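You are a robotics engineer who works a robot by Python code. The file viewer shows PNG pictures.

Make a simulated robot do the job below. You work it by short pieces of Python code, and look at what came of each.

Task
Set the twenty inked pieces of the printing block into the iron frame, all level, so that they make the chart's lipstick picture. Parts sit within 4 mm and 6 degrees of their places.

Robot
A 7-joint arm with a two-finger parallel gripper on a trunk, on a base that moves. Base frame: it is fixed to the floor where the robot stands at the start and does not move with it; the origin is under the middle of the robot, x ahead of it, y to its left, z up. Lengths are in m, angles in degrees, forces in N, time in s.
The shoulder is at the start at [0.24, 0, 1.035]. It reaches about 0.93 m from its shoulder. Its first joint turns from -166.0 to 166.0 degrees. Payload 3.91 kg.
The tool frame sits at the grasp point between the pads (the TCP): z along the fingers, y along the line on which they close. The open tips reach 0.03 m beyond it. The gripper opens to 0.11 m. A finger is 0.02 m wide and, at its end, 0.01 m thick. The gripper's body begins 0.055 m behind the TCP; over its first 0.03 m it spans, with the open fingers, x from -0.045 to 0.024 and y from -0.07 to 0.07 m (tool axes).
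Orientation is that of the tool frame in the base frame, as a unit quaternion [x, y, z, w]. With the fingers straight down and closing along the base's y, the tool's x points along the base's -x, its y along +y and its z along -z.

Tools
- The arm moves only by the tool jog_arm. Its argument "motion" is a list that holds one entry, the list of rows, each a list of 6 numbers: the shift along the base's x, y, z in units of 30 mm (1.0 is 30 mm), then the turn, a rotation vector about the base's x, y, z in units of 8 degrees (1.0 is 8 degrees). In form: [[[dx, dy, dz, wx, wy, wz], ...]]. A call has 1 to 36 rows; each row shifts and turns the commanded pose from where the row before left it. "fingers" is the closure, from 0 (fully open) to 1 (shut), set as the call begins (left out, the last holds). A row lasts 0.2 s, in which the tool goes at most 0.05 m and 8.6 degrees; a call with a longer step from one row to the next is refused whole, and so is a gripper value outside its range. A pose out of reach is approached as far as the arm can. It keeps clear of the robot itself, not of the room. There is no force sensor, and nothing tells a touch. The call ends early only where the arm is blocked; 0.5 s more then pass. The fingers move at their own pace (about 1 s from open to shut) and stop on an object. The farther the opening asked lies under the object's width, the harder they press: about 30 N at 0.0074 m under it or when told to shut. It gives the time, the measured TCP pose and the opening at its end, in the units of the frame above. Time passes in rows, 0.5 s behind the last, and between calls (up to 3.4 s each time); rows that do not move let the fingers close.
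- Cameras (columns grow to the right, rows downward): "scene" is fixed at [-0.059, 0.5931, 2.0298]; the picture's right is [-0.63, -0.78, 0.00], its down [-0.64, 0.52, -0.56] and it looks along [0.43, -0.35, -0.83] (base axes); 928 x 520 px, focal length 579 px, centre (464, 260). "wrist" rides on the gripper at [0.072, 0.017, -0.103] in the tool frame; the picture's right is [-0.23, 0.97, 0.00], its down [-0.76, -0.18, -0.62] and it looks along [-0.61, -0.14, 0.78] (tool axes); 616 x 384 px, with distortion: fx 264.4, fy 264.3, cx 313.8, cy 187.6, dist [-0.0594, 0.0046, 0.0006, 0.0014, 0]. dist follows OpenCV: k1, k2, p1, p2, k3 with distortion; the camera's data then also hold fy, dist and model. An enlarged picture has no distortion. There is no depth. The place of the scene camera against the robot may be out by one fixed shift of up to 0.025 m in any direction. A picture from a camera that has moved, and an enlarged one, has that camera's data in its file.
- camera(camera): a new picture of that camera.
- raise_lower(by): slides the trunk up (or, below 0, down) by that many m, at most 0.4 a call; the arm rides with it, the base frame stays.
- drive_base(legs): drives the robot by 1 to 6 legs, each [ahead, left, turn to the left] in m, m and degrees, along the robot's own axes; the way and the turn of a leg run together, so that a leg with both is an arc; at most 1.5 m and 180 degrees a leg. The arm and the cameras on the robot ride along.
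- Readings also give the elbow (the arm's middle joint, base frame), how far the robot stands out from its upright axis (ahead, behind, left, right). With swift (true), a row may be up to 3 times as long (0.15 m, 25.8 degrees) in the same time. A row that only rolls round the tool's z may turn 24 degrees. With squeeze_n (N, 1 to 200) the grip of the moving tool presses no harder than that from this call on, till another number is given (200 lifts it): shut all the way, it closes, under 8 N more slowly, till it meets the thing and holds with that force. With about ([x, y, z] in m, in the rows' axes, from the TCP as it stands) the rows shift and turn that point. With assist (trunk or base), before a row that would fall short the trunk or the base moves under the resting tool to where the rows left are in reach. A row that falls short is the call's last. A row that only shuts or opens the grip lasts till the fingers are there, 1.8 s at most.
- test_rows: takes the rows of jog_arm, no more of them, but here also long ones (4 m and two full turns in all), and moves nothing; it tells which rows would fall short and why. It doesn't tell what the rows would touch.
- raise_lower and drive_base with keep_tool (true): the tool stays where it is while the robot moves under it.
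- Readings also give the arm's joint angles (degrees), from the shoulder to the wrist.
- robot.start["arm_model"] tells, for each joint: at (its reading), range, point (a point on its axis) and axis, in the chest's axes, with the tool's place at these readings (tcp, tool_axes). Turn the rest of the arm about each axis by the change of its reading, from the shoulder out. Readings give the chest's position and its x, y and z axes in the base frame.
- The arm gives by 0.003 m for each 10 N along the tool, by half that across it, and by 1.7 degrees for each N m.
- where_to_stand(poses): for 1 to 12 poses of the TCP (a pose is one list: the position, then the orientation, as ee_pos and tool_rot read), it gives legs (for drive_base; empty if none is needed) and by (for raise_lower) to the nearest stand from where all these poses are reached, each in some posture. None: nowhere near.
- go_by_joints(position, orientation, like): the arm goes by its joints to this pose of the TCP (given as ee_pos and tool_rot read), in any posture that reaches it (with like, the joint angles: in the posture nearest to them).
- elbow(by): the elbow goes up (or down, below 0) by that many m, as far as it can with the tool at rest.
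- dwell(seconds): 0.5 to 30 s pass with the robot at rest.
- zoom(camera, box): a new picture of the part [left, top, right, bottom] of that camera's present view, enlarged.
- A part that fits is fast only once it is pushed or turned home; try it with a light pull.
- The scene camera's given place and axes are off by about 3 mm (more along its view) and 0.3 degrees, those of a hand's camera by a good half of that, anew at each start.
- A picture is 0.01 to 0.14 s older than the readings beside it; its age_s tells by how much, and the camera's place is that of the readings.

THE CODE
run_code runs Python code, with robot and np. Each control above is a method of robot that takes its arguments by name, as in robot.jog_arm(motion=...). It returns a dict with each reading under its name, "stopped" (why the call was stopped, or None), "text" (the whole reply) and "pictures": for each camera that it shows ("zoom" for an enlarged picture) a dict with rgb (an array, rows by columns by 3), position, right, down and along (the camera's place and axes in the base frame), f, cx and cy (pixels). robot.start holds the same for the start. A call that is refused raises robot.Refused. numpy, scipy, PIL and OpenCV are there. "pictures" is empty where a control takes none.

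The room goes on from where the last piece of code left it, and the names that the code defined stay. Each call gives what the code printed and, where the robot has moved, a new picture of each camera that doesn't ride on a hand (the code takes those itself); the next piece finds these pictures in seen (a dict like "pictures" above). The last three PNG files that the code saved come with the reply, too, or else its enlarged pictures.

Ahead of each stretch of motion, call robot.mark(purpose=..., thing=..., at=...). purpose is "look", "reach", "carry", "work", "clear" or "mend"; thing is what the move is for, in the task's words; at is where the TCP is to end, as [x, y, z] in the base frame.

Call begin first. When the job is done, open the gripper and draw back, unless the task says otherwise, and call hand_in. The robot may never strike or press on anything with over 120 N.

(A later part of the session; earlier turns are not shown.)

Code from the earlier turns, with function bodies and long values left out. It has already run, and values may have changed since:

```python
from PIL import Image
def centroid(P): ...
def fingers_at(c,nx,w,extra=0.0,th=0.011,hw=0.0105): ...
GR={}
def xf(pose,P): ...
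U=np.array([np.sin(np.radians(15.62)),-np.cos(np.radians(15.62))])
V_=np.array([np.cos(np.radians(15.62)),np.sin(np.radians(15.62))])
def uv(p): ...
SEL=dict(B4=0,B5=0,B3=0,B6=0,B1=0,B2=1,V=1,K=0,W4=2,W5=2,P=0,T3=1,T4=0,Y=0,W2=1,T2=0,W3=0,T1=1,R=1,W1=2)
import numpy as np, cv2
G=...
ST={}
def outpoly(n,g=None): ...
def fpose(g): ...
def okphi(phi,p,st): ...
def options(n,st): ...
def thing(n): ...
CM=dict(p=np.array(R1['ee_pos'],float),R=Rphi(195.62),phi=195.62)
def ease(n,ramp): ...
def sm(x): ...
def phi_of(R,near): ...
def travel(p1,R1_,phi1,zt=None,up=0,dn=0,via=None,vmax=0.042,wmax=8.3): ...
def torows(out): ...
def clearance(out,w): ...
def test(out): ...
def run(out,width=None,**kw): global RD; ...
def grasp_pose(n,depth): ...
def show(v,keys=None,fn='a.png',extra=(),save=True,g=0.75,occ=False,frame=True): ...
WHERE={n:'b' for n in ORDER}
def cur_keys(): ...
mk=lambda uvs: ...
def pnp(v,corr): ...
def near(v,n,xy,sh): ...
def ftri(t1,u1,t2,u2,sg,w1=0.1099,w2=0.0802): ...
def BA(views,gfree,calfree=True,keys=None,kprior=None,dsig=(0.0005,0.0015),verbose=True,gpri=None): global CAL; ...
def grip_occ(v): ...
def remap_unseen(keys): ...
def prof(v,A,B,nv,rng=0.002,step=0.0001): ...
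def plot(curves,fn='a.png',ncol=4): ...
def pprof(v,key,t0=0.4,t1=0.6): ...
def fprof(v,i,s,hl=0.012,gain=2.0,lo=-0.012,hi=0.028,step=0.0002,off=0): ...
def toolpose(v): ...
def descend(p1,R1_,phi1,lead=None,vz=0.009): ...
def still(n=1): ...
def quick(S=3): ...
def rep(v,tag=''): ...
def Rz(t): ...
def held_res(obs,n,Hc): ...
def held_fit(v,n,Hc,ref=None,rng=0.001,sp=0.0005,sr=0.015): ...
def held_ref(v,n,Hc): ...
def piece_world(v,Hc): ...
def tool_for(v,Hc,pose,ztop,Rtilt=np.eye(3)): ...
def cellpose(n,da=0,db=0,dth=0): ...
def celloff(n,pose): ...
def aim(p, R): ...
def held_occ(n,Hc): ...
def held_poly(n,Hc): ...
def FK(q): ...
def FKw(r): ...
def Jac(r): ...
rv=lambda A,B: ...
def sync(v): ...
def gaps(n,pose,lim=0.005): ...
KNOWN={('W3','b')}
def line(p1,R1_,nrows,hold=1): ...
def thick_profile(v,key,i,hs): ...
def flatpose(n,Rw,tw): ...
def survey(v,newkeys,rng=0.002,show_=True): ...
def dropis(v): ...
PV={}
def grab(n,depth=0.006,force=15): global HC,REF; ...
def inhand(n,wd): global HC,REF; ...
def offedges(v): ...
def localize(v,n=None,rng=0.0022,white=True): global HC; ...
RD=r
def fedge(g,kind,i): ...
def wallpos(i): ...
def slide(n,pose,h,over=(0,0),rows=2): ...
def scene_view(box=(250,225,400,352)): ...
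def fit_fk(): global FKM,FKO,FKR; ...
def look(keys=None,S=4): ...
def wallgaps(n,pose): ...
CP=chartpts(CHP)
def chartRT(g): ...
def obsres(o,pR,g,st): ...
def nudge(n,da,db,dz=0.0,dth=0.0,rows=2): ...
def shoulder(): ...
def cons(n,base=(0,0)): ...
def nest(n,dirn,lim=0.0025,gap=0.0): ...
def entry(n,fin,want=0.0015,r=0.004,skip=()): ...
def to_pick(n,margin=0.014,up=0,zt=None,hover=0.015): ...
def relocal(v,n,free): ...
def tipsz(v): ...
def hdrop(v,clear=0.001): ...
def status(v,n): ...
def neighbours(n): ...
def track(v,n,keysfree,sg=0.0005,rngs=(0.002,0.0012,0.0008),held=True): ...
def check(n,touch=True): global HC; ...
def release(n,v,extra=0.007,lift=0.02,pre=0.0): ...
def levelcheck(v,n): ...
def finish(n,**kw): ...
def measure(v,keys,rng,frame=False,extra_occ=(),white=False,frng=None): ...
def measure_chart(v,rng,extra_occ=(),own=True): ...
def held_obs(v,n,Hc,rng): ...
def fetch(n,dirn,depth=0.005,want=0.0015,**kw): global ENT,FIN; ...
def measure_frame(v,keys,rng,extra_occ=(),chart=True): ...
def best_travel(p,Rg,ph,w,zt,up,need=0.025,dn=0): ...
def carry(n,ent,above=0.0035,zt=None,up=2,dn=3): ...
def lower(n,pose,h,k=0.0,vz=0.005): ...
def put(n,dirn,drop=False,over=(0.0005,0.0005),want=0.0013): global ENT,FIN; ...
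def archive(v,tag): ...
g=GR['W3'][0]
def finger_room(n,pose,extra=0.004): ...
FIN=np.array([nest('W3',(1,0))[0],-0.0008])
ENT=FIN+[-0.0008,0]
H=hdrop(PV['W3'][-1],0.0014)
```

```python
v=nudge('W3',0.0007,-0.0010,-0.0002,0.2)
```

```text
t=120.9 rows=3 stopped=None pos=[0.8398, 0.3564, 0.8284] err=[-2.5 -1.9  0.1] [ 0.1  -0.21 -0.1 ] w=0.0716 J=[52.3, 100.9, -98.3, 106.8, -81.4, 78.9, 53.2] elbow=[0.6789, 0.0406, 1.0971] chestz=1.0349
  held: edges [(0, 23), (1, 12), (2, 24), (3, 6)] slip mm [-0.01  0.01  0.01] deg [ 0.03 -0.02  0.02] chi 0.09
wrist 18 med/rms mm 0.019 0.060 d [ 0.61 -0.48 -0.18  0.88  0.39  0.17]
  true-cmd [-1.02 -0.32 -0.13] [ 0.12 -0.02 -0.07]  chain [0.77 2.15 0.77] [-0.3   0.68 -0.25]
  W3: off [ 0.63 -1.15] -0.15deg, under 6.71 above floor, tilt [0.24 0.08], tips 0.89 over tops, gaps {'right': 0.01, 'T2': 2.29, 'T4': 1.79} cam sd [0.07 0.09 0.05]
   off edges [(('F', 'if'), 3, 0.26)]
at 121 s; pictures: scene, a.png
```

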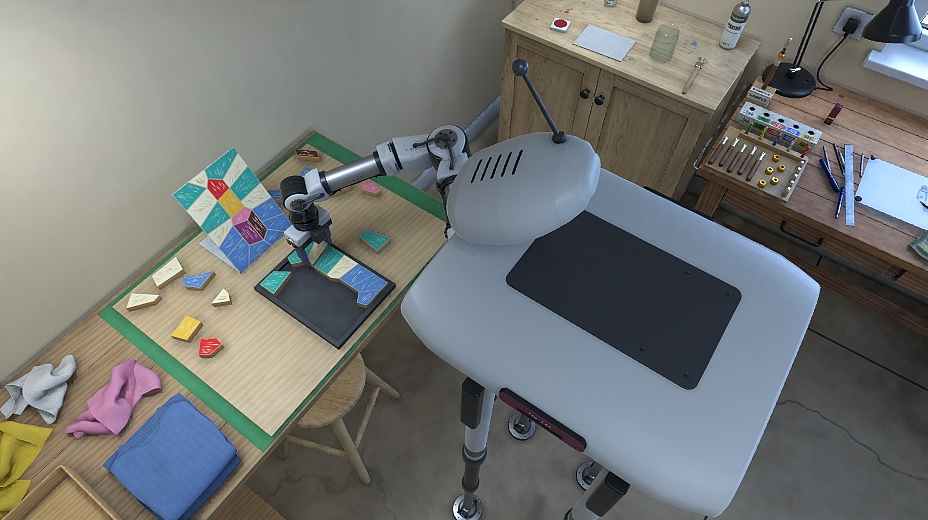

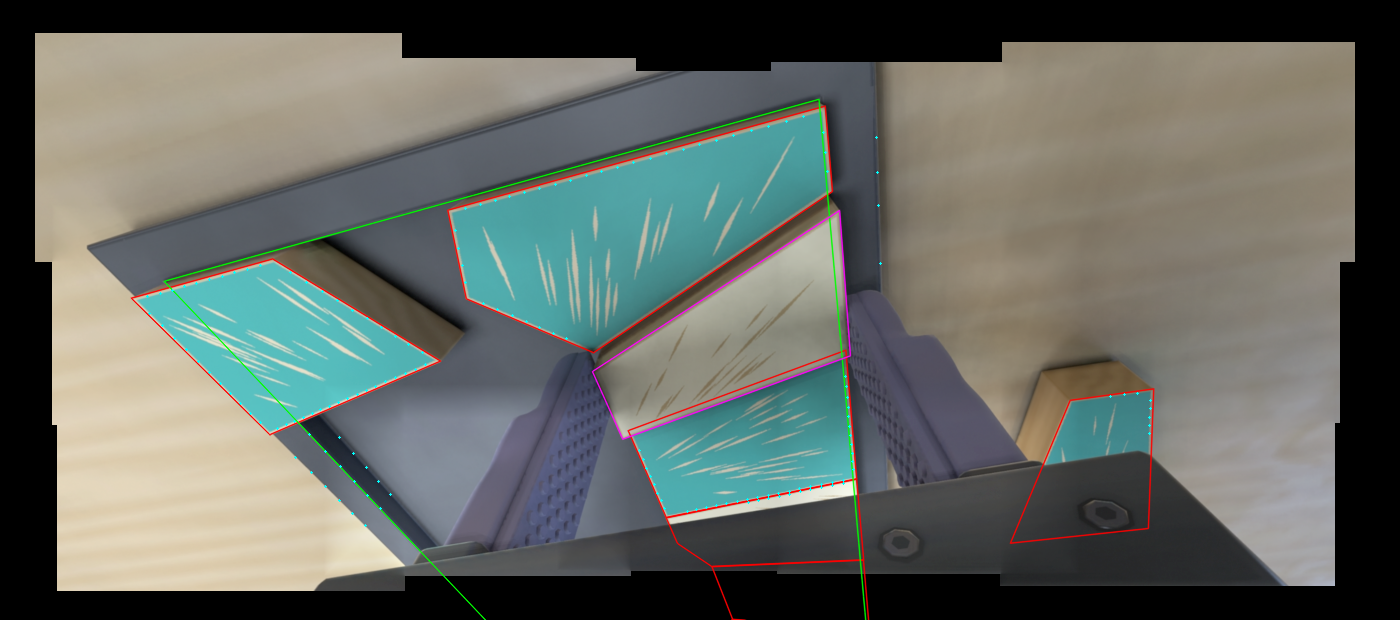

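```python
finish('W3')
```

```text
t=122.5 rows=5 stopped=None pos=[0.8392, 0.356, 0.8483] err=[-2.1 -1.9  0.1] [-0.04 -0.08  0.08] w=0.0786 J=[52.9, 101.6, -95.9, 106.8, -80.1, 80.9, 53.0] elbow=[0.676, 0.0396, 1.1048] chestz=1.0345
wrist 26 med/rms mm 0.025 0.059 d [ 0.36 -0.72  0.3   0.45  0.59  0.61]
   moved W3 [ 0.63 -1.15 -2.69] -> [ 0.49 -0.71 11.81] sd [0.03 0.04 1.03]
  true-cmd [-0.71 -0.76  0.95] [ 0.08 -0.02 -0.02]  chain [0.06 1.39 1.73] [-0.22  0.66 -0.27]
   off edges [(('F', 'if'), 3, 0.24)]
   level W3: edges 4 dz -0.13+-0.26 tilt [0.03 0.15] [0.42 0.32]
  SET W3 [ 0.49 -0.71] 0.68 {'right': 0.12, 'T2': 1.51, 'T4': 1.76}
at 123 s; pictures: scene, z.png
```

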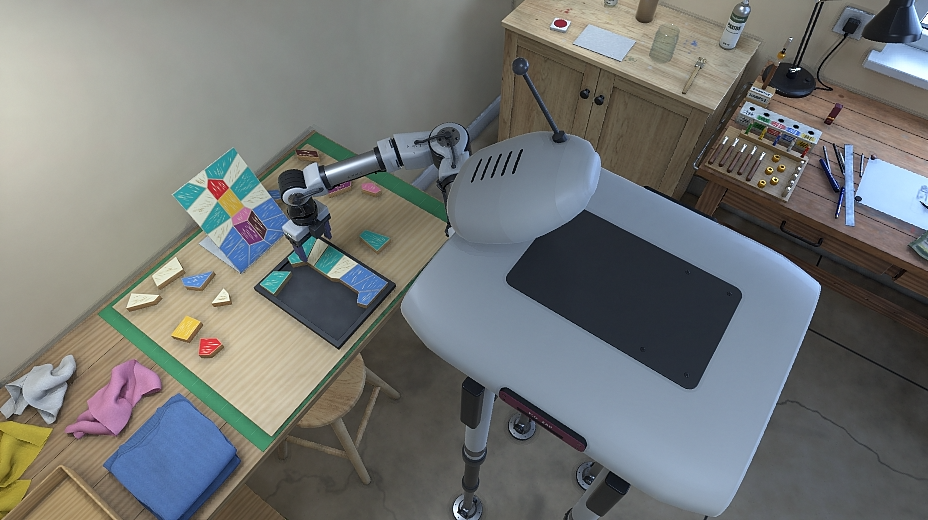

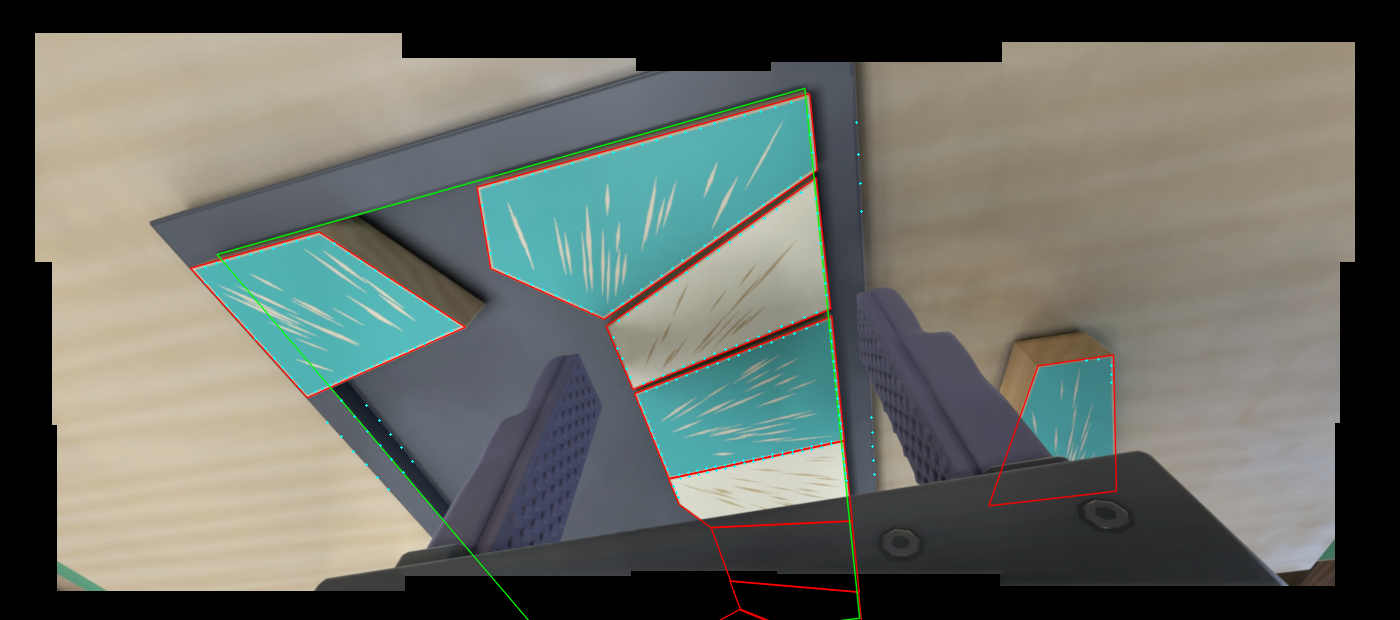

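```python
def plan_img(fn='plan.png',S=2000,ur=(-0.53,0.2),vr=(0.62,1.28),extra=()):
    W=int((ur[1]-ur[0])*S); Hh=int((vr[1]-vr[0])*S); im=np.full((Hh,W,3),240,np.uint8)
    def px(P): P=np.atleast_2d(P)[:,:2]; return np.c_[((P@U)-ur[0])*S,(vr[1]-(P@V_))*S].round().astype(np.int32)
    C=xf(fpose(G),np.array([[-1,-1],[1,-1],[1,1],[-1,1]])*[G['ai'],G['bi']]); cv2.polylines(im,[px(C)],True,(0,0,0),2)
    for n,w_ in WHERE.items():
        if w_=='f': P=xf(ST[(n,'f')],outpoly(n)); cv2.fillPoly(im,[px(P)],(170,210,170)); cv2.polylines(im,[px(P)],True,(0,90,0),1); cv2.putText(im,n,tuple(px(centroid(P))[0]-[12,-5]),0,0.5,(0,0,0),1)
        else:
            for po in ([ST[(n,'b')]] if w_=='b' else [])+[cellpose(n)]:
                P=xf(po,outpoly(n)); cv2.polylines(im,[px(P)],True,(200,0,0),1); cv2.putText(im,n,tuple(px(centroid(P))[0]-[12,-5]),0,0.5,(0,0,0),1)
                if po is not None and w_=='b' and np.allclose(po,ST[(n,'b')]):
                    g=GR[n][SEL[n]]
                    for f in fingers_at(g['c']*G['sc'],g['n'],g['w']*G['sc'],0.0,th=0.012): cv2.polylines(im,[px(xf(po,f))],True,(0,0,255),1)
    cv2.polylines(im,[px(CP)],True,(255,0,255),2)
    for P in extra: cv2.polylines(im,[px(P)],True,(255,120,0),1)
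    Image.fromarray(im).save(fn); return im
plan_img()
for n in WHERE:
    if WHERE[n]=='b':
        print(n,'SEL',SEL[n],[(i,round(g['w']*1000,1),(g['c']*1000).round(1).tolist(),np.round(g['n'],2).tolist(),{k:(round(float(x),3) if np.isscalar(x) else None) for k,x in g.items() if k not in('w','c','n')}) for i,g in enumerate(GR[n][:4])])
```

```text
Traceback (most recent call last):
  File "code83", line 19, in <module>
    print(n,'SEL',SEL[n],[(i,round(g['w']*1000,1),(g['c']*1000).round(1).tolist(),np.round(g['n'],2).tolist(),{k:(round(float(x),3) if np.isscalar(x) else None) for k,x in g.items() if k not in('w','c','n')}) for i,g in enumerate(GR[n][:4])])
                                                                                                                        ~~~~~^^^
ValueError: could not convert string to float: 'vtx35'
at 123 s; pictures: plan.png
```

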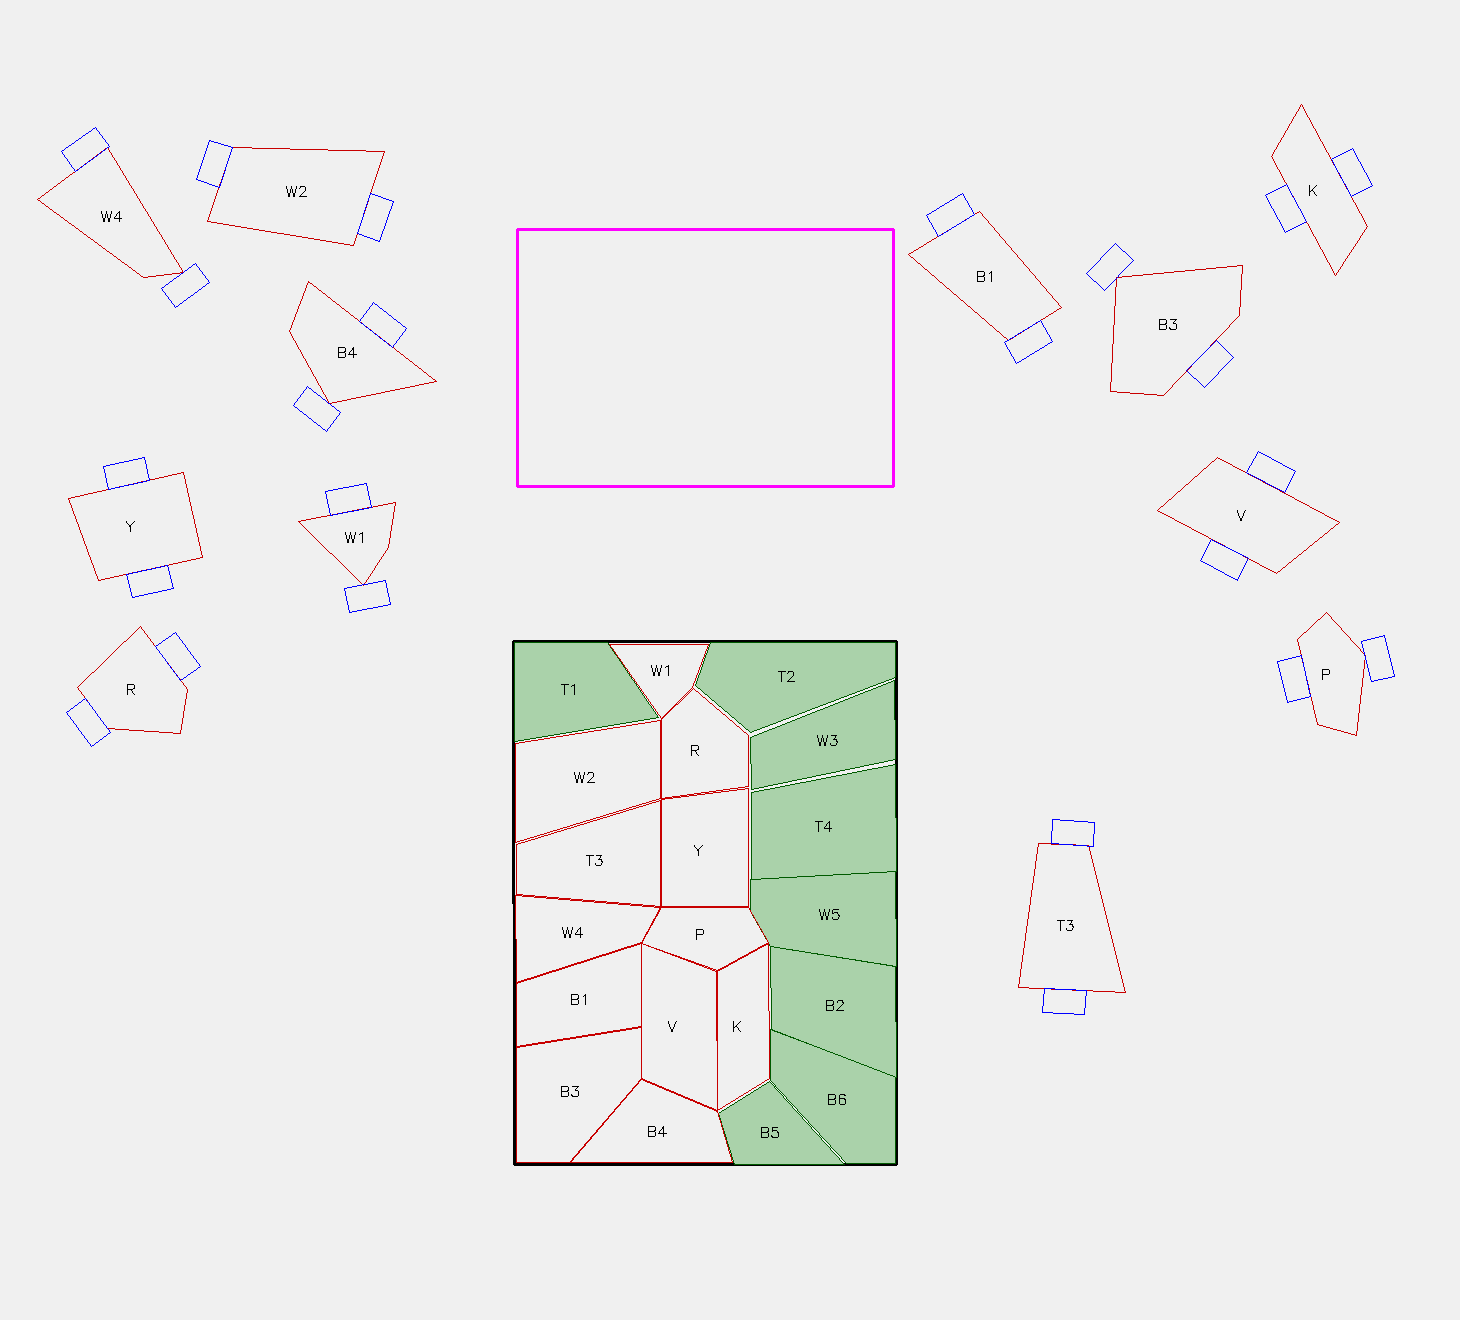

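```python
pc=seen['scene']
def ray(px,py,z,pic=pc):
    d=np.array(pic['along'])+np.array(pic['right'])*(px-pic['cx'])/pic['f']+np.array(pic['down'])*(py-pic['cy'])/pic['f']; o=np.array(pic['position']); P=o+d*(z-o[2])/d[2]; return P
for nm,(x,y,z) in dict(seat_edge45=(365,378,0.45),seat_edge50=(365,378,0.5),seat_edge_b=(345,412,0.45),foot1=(398,395,0),foot2=(365,482,0),robfoot1=(521,428,0),robfoot2=(467,508,0),robfoot3=(590,474,0),tableedge=(265,455,0.765),tableedge2=(400,305,0.765)).items():
    P=ray(x,y,z); print(nm,uv(P[:2]).round(3))
print('base',uv(np.array(RD['robot x, y, heading'][:2])))
r=robot.zoom(camera='scene',box=[250,280,650,520])
Image.fromarray(r['pictures']['zoom']['rgb']).save('zz.png')
```

```text
seat_edge45 [-0.223  0.711]
seat_edge50 [-0.235  0.692]
seat_edge_b [-0.332  0.691]
foot1 [-0.1    0.743]
foot2 [-0.401  0.642]
robfoot1 [0.057 0.312]
robfoot2 [-0.27   0.316]
robfoot3 [0.059 0.038]
tableedge [-0.553  0.65 ]
tableedge2 [-0.098  0.645]
base [-0.11809962  0.18295584]
at 123 s; pictures: zz.png
```

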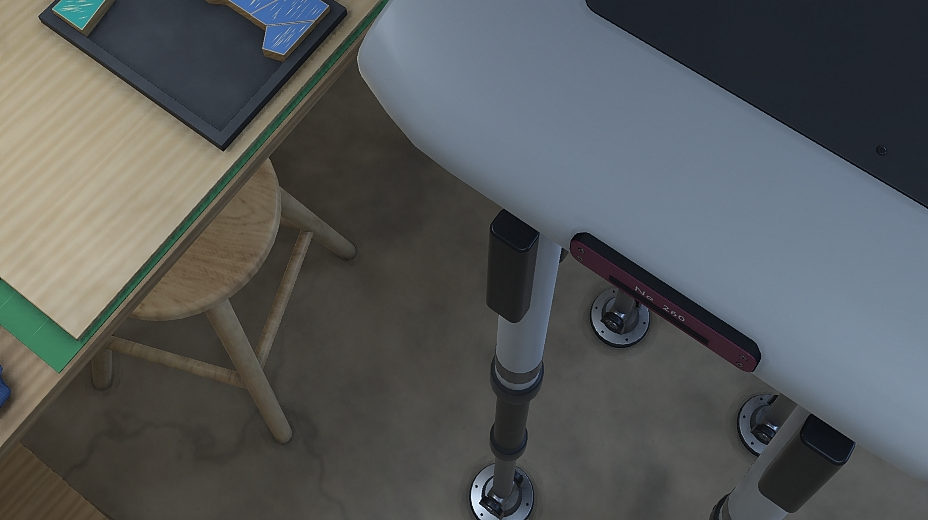

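```python
sh=uv(shoulder()[:2]); print(sh)
tgt=np.array([-0.02,0.495]); d=tgt-sh
for n in ['B4','B3','B1','V','K','P']:
    print(n,[(round(a),round(b)) for a,b,_,_ in options(n,tgt)],'pick dist',np.linalg.norm(uv(grasp_pose(n,0)[0][:2])-tgt).round(3))
robot.mark(purpose='reach',thing=thing('B4'),at=grasp_pose('B4',0.005)[0].round(4).tolist())
RD0=RD
RD=robot.drive_base(legs=[[round(float(d[1]),4),round(float(-d[0]),4),0]],keep_tool=True)
print(RD['text']); print(uv(shoulder()[:2]))
```

```text
[-0.1131285   0.41829888]
B4 [] pick dist 0.689
B3 [(-28, -25), (152, 155)] pick dist 0.631
B1 [(-43, 196), (137, 16)] pick dist 0.646
V [(-102, 196), (78, 16)] pick dist 0.539
K [(-136, 16), (44, 196)] pick dist 0.706
P [] pick dist 0.478
t: 125.7
ee_pos: [0.8376, 0.3519, 0.8481]
tool_rot: [0.991, 0.131, -0.003, -0.002]
gripper_width: 0.0786
joint angles: [46.8, 103.6, -95.0, 120.3, -80.3, 78.7, 72.3]
elbow: [0.7892, -0.0014, 1.1183]
trunk travel left (down, up): [-0.55, 0.132]
robot x, y, heading: [0.2372, 0.0893, 15.3]
stands out: [0.749, 0.34, 0.34, 0.34]
chest position: [0.375, 0.1248, 1.0352]
chest axes: [[0.9641, 0.2656, -0.0002], [-0.2656, 0.9641, 0.0], [0.0002, 0.0001, 1.0]]
[-0.01884009  0.49475478]
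at 126 s; pictures: scene
```

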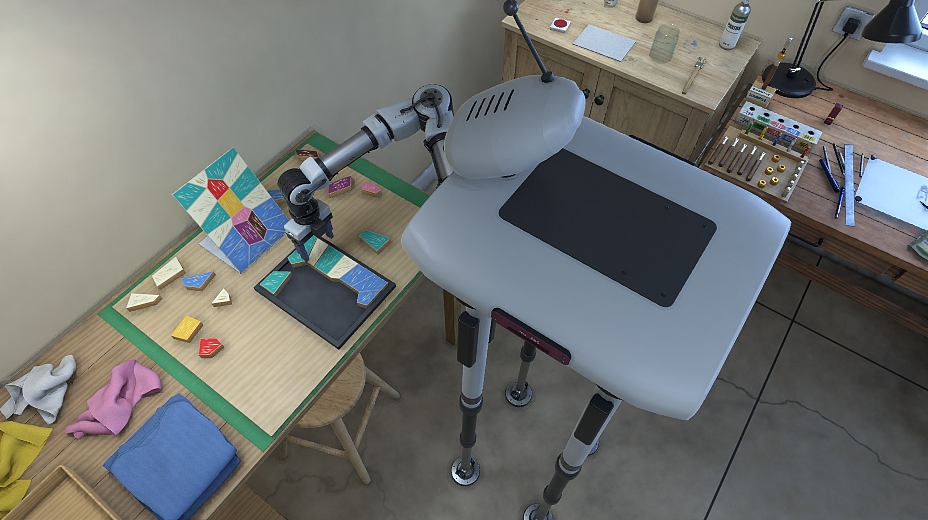

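```python
v=look()
for rg in (0.004,0.002,0.0008):
    measure(v,cur_keys(),rg,frame=False,white=True) if False else measure(v,[k_ for k_ in cur_keys() if k_[0][0]!='W' or k_ in KNOWN],rg,frame=False,white=True); measure_frame(v,cur_keys(),rg)
    BA([v],[],calfree=False,keys=[],verbose=True)
sync(v); offedges(v); show(v)
print(v['dm']*1000,v['d']*1000)
p,Rg,ph,wd=grasp_pose('B4',-0.015)
cl,out,dv,du=best_travel(p,Rg,ph,wd+0.014,max(CM['p'][2],G['ZF']+0.058),0); print(len(out),cl,dv,du,ph); print(test(out))
print(robot.start['arm_model'])
```

```text
wrist 24 med/rms mm 0.025 0.056 d [ 0.37  0.18 -0.01  0.47  0.02 -1.43]
wrist 25 med/rms mm 0.024 0.058 d [ 0.37  0.17 -0.01  0.5   0.01 -1.45]
wrist 25 med/rms mm 0.024 0.062 d [ 0.37  0.18 -0.01  0.49 -0.01 -1.46]
  true-cmd [-0.22 -4.78 -0.4 ] [-0.04  0.01 -0.24]  chain [-0.16 -3.39  1.33] [-0.26  0.67 -0.5 ]
   off edges [(('F', 'if'), 3, 0.24)]
[ 0.10025636  0.54776049 -0.20488112 -0.48911767 -0.18502402 -0.76506197] [ 0.36877917  0.17663088 -0.01051455  0.48799737 -0.00883325 -1.45890241]
17 0.017 0.04 -0.024 -112.54236880330086
every row is in reach
{'at': [13.91, 113.07, -59.86, 111.65, -56.11, 106.54, -70.88], 'range': [[-164.0, 164.0], [-66.0, 124.0], [-147.0, 147.0], [2.0, 147.0], [-164.0, 164.0], [-115.0, 115.0], [-172.0, 172.0]], 'point': [[0.1, 0.0, 0.1], [0.1, 0.0, 0.0], [0.1965, -0.0239, 0.0423], [0.4221, -0.0483, 0.1574], [0.4155, 0.0603, 0.209], [0.3386, 0.282, 0.2787], [0.3386, 0.2821, 0.2087]], 'axis': [[0.0, 0.0, -1.0], [-0.2403, -0.9707, 0.0], [0.8931, -0.2211, 0.3918], [-0.4496, -0.4059, 0.7957], [-0.3138, 0.9058, 0.2848], [-0.9449, -0.3273, -0.0001], [0.0001, 0.0002, -1.0]], 'slides': [False, False, False, False, False, False, False], 'tcp': [0.3386, 0.2821, 0.0737], 'tool_axes': [[-1.0, 0.0002, -0.0001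], [0.0002, 1.0, 0.0002], [0.0001, 0.0002, -1.0]]}
at 126 s; pictures: scene, a.png
```

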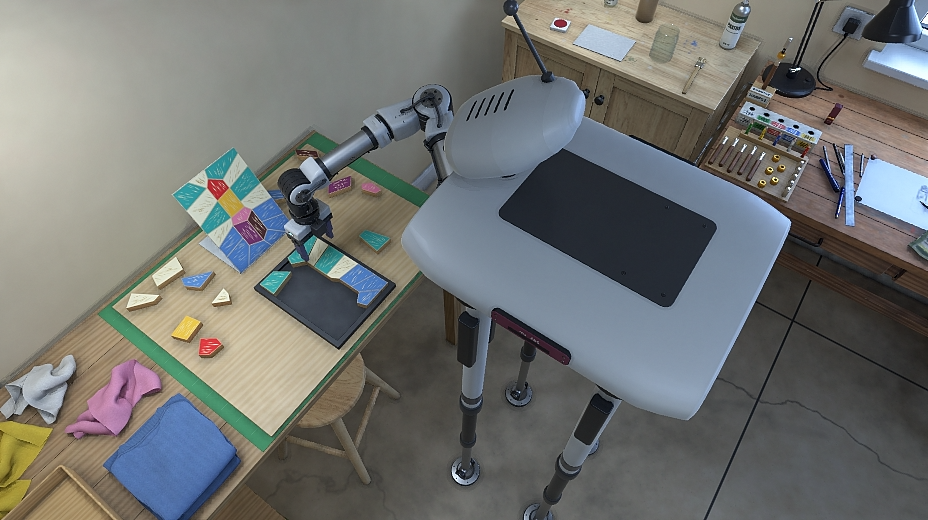

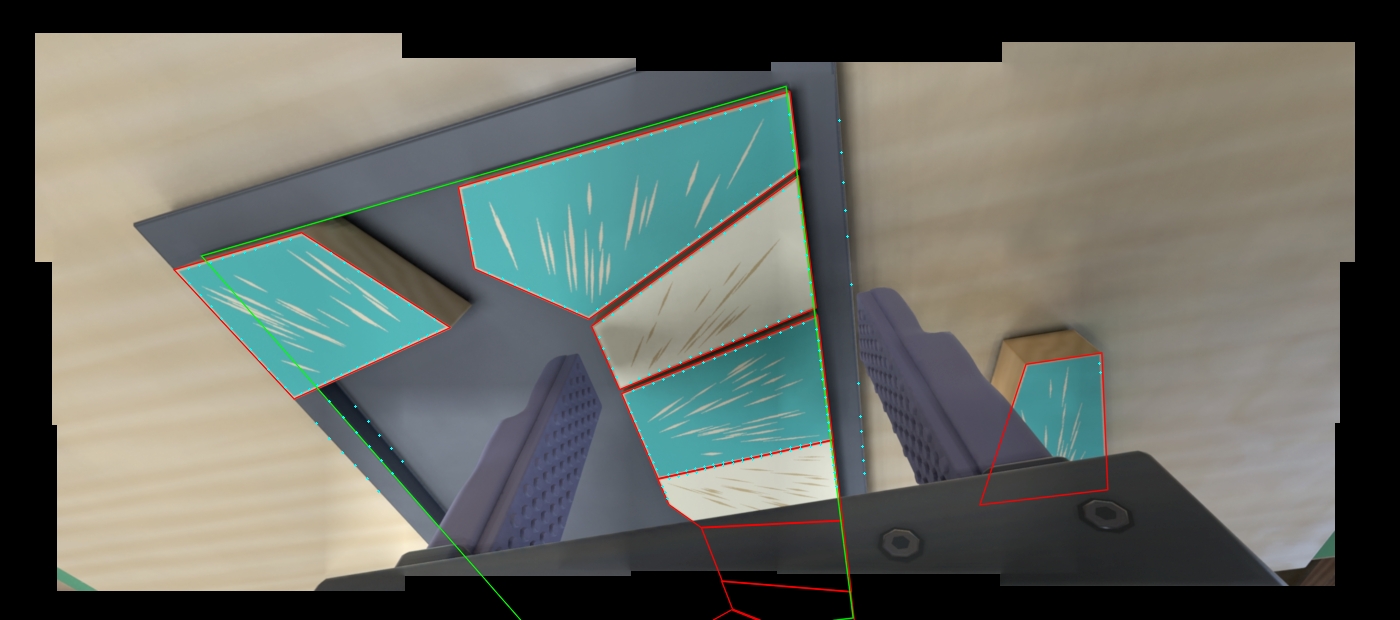

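```python
v=to_pick('B4')
```

```text
B4 rows 18 phi -113 chart 0.017 0.04 -0.024 every row is in reach
t=129.8 rows=18 stopped=None pos=[0.9594, 0.6363, 0.8346] err=[-1.3 -1.2  0.5] [0.03 0.16 0.11] w=0.0559 J=[-14.3, 108.2, -138.2, 46.4, -41.3, 72.7, 172.5] elbow=[0.7625, 0.3431, 1.121] chestz=1.0333
wrist 8 med/rms mm 0.015 0.031 d [ 0.18 -0.5   0.2  -0.64  0.97  0.06]
   ('B4', 'b') shift [ 0.1 -0.1] 0.02 deg sd [0.1  0.12 1.5 ]
  true-cmd [-1.31 -0.36  0.46] [0.12 0.14 0.09]  chain [-1.48 -3.75  1.79] [-0.15  0.81 -0.42]
at 130 s; pictures: scene, a.png
```

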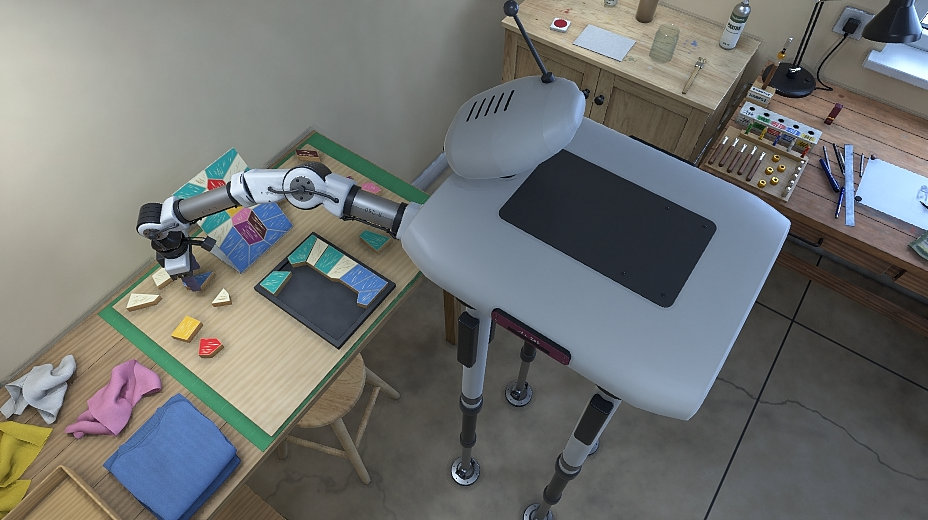

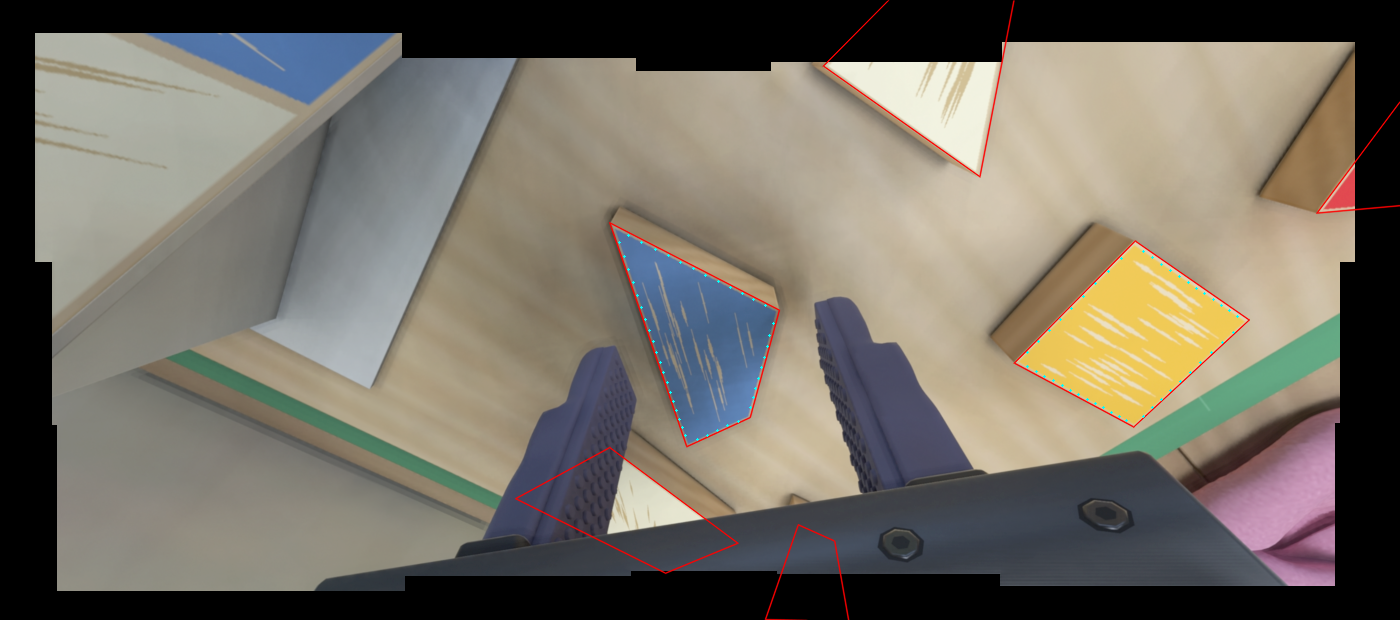

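```python
p,Rg,ph,wd=grasp_pose('B4',0.005); out=descend(p,Rg,ph,vz=0.008); cl=clearance(out,wd+0.014); ts=test(out); print(cl,ts,finger_room('B4',cellpose('B4')))
if cl>0.008 and 'every row' in ts:
    v=grab('B4',depth=0.005)
    FIN=nest('B4',(1,-1)); ENT=entry('B4',FIN,0.0015); print('  fin',(FIN*1000).round(2),gaps('B4',cellpose('B4',*FIN)),'entry',(ENT*1000).round(2),gaps('B4',cellpose('B4',*ENT)))
```

```text
0.018 every row is in reach [(27.5, 'B5'), (51.2, 'B6'), (51.5, 'B2')]
  room [(0.0072, 'B4'), (0.0259, 'W2')]
t=130.9 rows=5 stopped=None pos=[0.9616, 0.6379, 0.8148] err=[0.8 0.5 0.7] [0.03 0.16 0.1 ] w=0.0559 J=[-14.5, 106.2, -138.5, 45.6, -42.0, 71.5, 172.3] elbow=[0.766, 0.3465, 1.1083] chestz=1.0333
t=132.7 rows=1 stopped=None pos=[0.9619, 0.6377, 0.8149] err=[1.1 0.3 0.8] [-0.1  -0.06  0.1 ] w=0.0405 J=[-14.6, 106.3, -138.6, 45.7, -42.1, 71.5, 172.4] elbow=[0.766, 0.3465, 1.1083] chestz=1.0333
wrist 8 med/rms mm 0.016 0.030 d [ 1.54 -0.08 -0.27 -0.63 -0.07  0.31]
  ref res [(0, 25, 0.015), (1, 7, 0.008), (2, 12, 0.009), (3, 16, 0.012)]
  true-cmd [0.4  0.09 0.29] [-0.12 -0.06  0.16]  chain [-1.08 -3.66  2.08] [-0.27  0.75 -0.26]
  width 40.5 of 41.4, depth 4.71, moved [ 0.5  -0.16] 0.23 cam sd [0.16 0.12 0.13 0.71 0.61 0.91]
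  fin [ 0.55 -0.97] {'near': -0.0, 'B5': 0.0} entry [-1.5   0.53] {'near': 1.5, 'B5': 1.52}
at 133 s; pictures: scene, g.png
```

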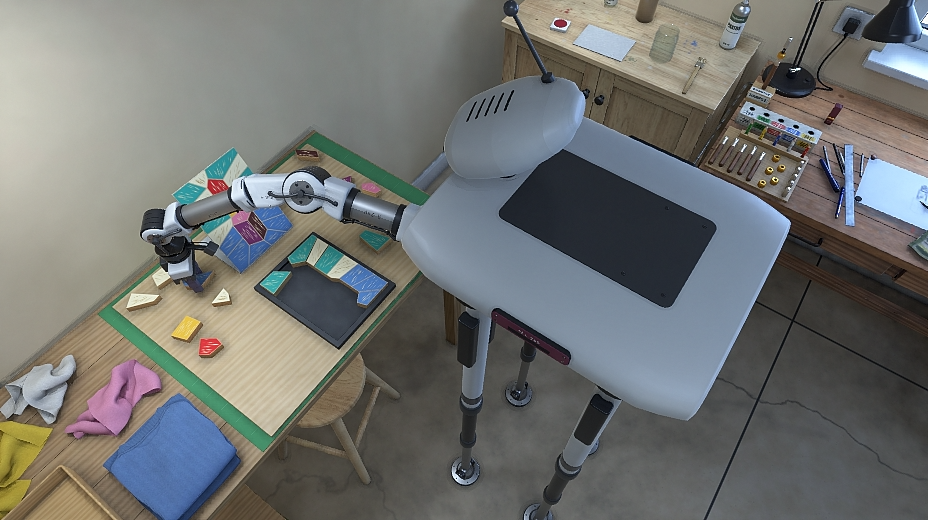

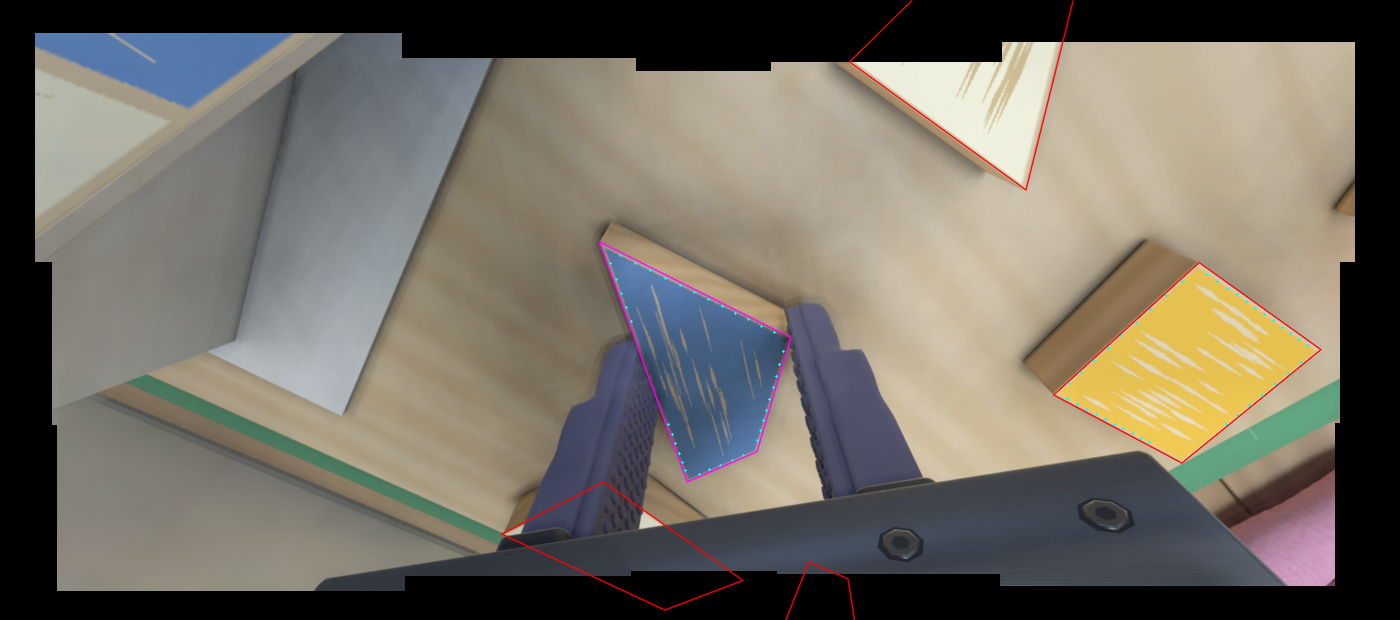

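```python
v=carry('B4',ENT)
```

```text
B4 carry rows 34 phi 106 chart 0.018 0 0 every row is in reach
t=139.8 rows=34 stopped=None pos=[0.6392, 0.3949, 0.8441] err=[1.2 0.9 0.2] [ 0.01 -0.03 -0.5 ] w=0.0405 J=[31.5, 102.2, -91.8, 143.1, -84.0, 79.0, 21.2] elbow=[0.8205, 0.0873, 1.1131] chestz=1.0374
  held: edges [(0, 25), (1, 7), (2, 12), (3, 16)] slip mm [-0.02 -0.01 -0.05] deg [ 0.02 -0.    0.02] chi 0.06
wrist 15 med/rms mm 0.016 0.024 d [-0.12 -0.38  1.01  0.15  1.08  0.68]
   moved B5 [ 0.1  -1.   -0.19] -> [ 0.12 -0.78  2.04] sd [0.05 0.06 3.37]
  true-cmd [ 0.51  1.12 -0.48] [ 0.03  0.   -0.48]  chain [-0.56 -2.54  1.6 ] [-0.24  0.75 -0.74]
  B4: off [-2.53  1.3 ] -0.46deg, under 22.96 above floor, tilt [ 0.03 -0.03], tips 16.40 over tops, gaps {'near': 2.0, 'B5': 2.33} cam sd [0.09 0.15 0.12]
at 140 s; pictures: scene, a.png
```

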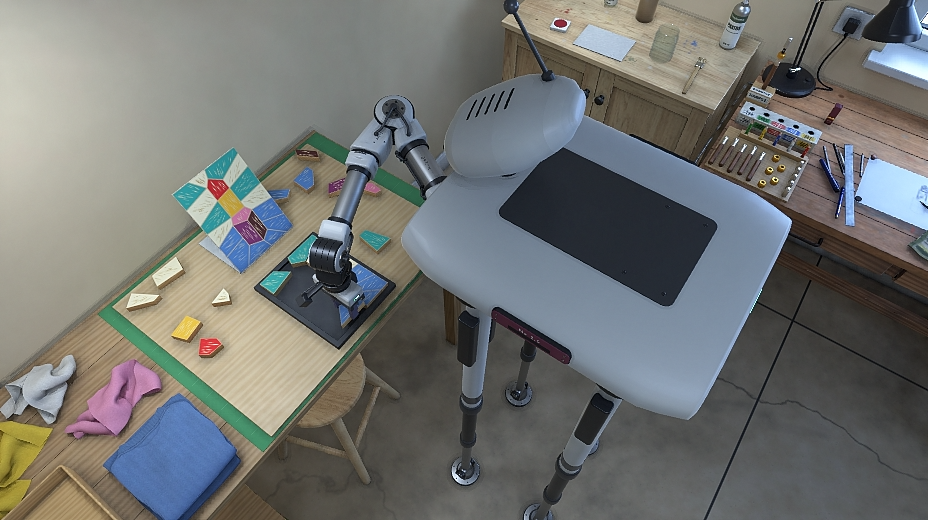

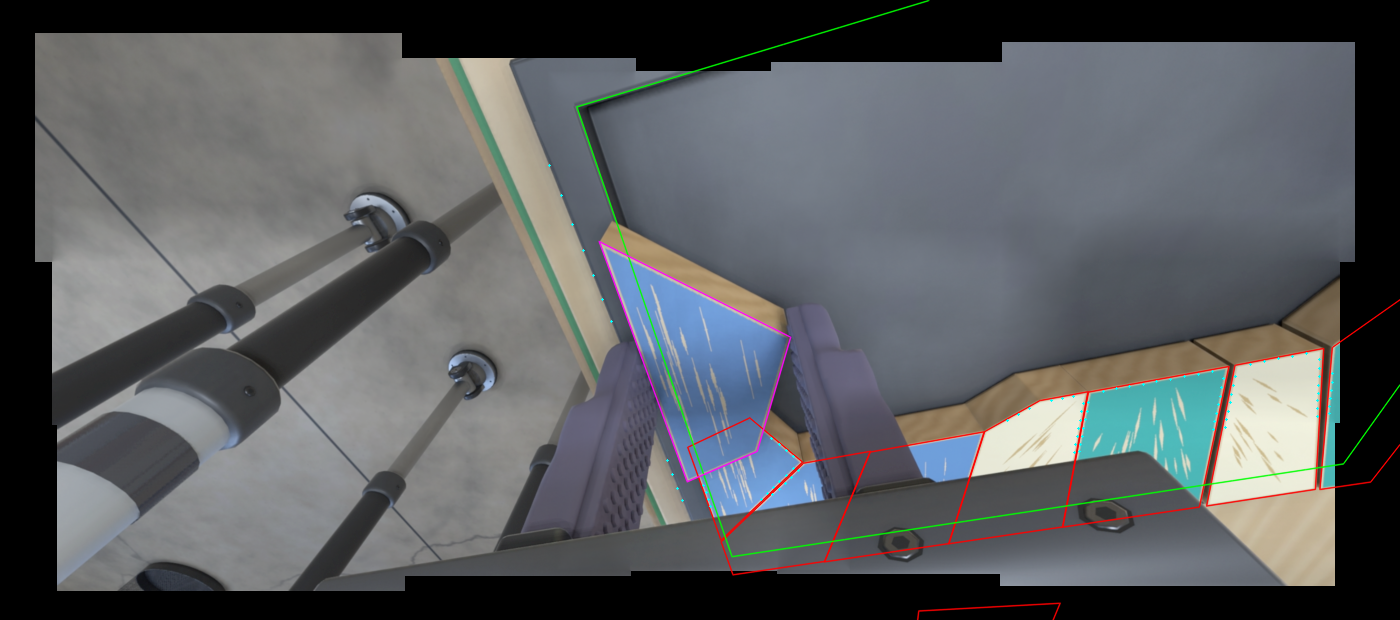

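```python
v=put('B4',(1,-1),over=(0.0003,0.0005))
```

```text
move [ -0.61  -1.48 -21.37] pred [-1.  -0.3 -0.3]
t=141.5 rows=7 stopped=None pos=[0.639, 0.3926, 0.8229] err=[ 0.1 -1.3  0.5] [ 0.03 -0.21 -0.07] w=0.0405 J=[31.0, 101.0, -95.7, 143.1, -87.9, 77.7, 21.3] elbow=[0.8203, 0.0901, 1.101] chestz=1.0374
  held: edges [(0, 25), (1, 7), (2, 12), (3, 16)] slip mm [ 0.   -0.   -0.01] deg [-0. -0.  0.] chi 0.05
wrist 9 med/rms mm 0.019 0.023 d [0.31 0.66 0.03 0.67 0.82 0.54]
  true-cmd [0.71 0.58 0.62] [ 0.01  0.03 -0.01]  chain [ 0.15 -1.96  2.22] [-0.23  0.79 -0.75]
  B4: off [-1.6   2.19] -0.01deg, under 2.51 above floor, tilt [0.02 0.03], tips -4.08 over tops, gaps {'near': 3.16, 'B5': 1.24} cam sd [0.15 0.18 0.14]
  move [-2.86 -3.45 -1.71] [-0.01 -0.03  0.01]
t=142.3 rows=3 stopped=None pos=[0.6372, 0.39, 0.821] err=[ 0.4 -1.1 -0.3] [ 0.03 -0.21 -0.06] w=0.0405 J=[31.1, 100.9, -96.0, 143.7, -88.3, 77.5, 21.7] elbow=[0.8204, 0.0845, 1.1008] chestz=1.0374
  held: edges [(0, 25), (1, 7), (2, 12), (3, 16)] slip mm [ 0. -0. -0.] deg [-0. -0.  0.] chi 0.06
wrist 7 med/rms mm 0.004 0.010 d [ 0.05 -0.14 -0.41  0.42  0.78  0.06]
  true-cmd [ 0.54  0.66 -0.2 ] [ 0.07  0.   -0.02]  chain [ 0.69 -1.3   2.01] [-0.16  0.79 -0.77]
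  B4: off [ 0.43 -0.76] -0.02deg, under 0.59 above floor, tilt [ 0.06 -0.01], tips -5.98 over tops, gaps {'near': 0.22, 'B5': 0.12} cam sd [0.17 0.18 0.14]
at 142 s; pictures: scene, a.png
```

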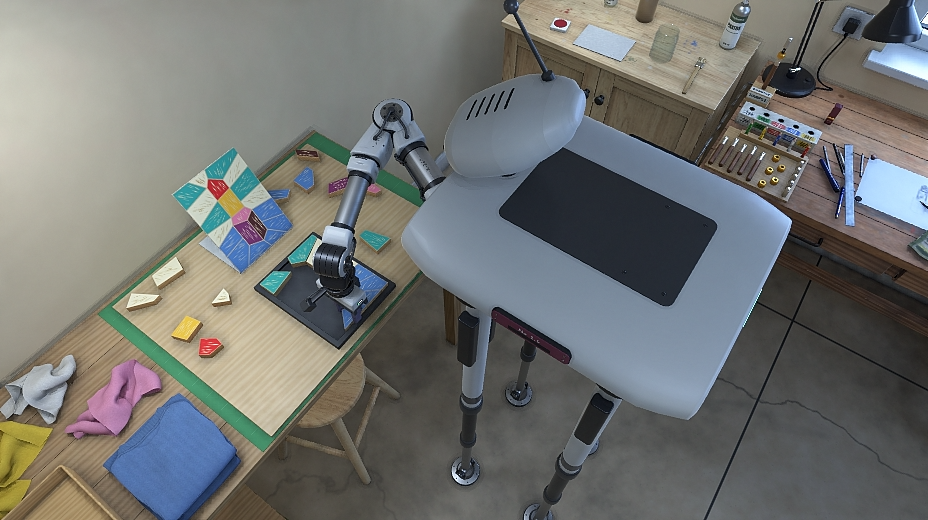

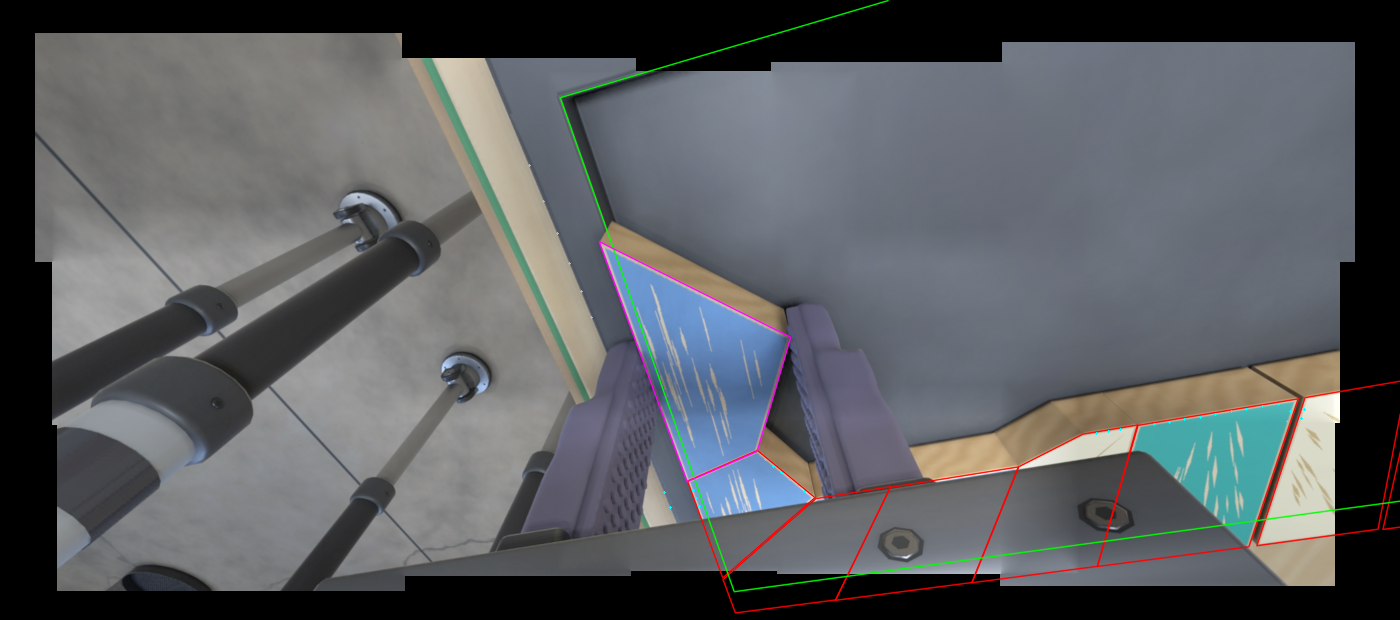

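```python
finish('B4')
for i,g in enumerate(GR['B3'][:5]): print(i,g)
```

```text
t=143.9 rows=5 stopped=None pos=[0.6364, 0.3896, 0.8395] err=[-0.9 -2.1 -1.6] [ 0.05 -0.29 -0.04] w=0.0473 J=[31.7, 101.9, -91.8, 143.8, -84.4, 79.2, 21.3] elbow=[0.8177, 0.0879, 1.1064] chestz=1.0355
wrist 18 med/rms mm 0.014 0.023 d [-0.28 -0.43  0.26 -0.97  0.92 -1.27]
   moved B4 [ 0.43 -0.76 -0.28] -> [ 0.61 -0.74 -0.38] sd [0.05 0.07 1.29]
  true-cmd [-1.35  0.65 -0.75] [ 0.01 -0.07  0.04]  chain [-0.66 -0.65  1.27] [-0.15  0.72 -0.73]
   level B4: edges 4 dz 0.04+-0.19 tilt [-0.03 -0.02] [0.49 0.21]
  SET B4 [ 0.61 -0.74] -0.02 {'near': 0.24, 'B5': 0.01}
0 {'c': array([-0.07010322, -0.0875952 ]), 'n': array([ 0.75954734, -0.65045203]), 'w': np.float64(0.05611537753675827), 'kind': 'vtx26', 'off': np.float64(0.0), 'blk': ['B1', 'B4']}
1 {'c': array([-0.0617725 , -0.07782761]), 'n': array([0.99999937, 0.00112662]), 'w': np.float64(0.0609233783026252), 'kind': 'par15', 'off': np.float64(0.013927538887034172), 'blk': ['B1', 'V', 'B4']}
2 {'c': array([-0.06786261, -0.09644359]), 'n': array([-0.15489967,  0.98793021]), 'w': np.float64(0.059320274093436494), 'kind': 'vtx17', 'off': np.float64(0.0033156229869839987), 'blk': ['B1', 'B4']}
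at 144 s; pictures: scene, z.png
```

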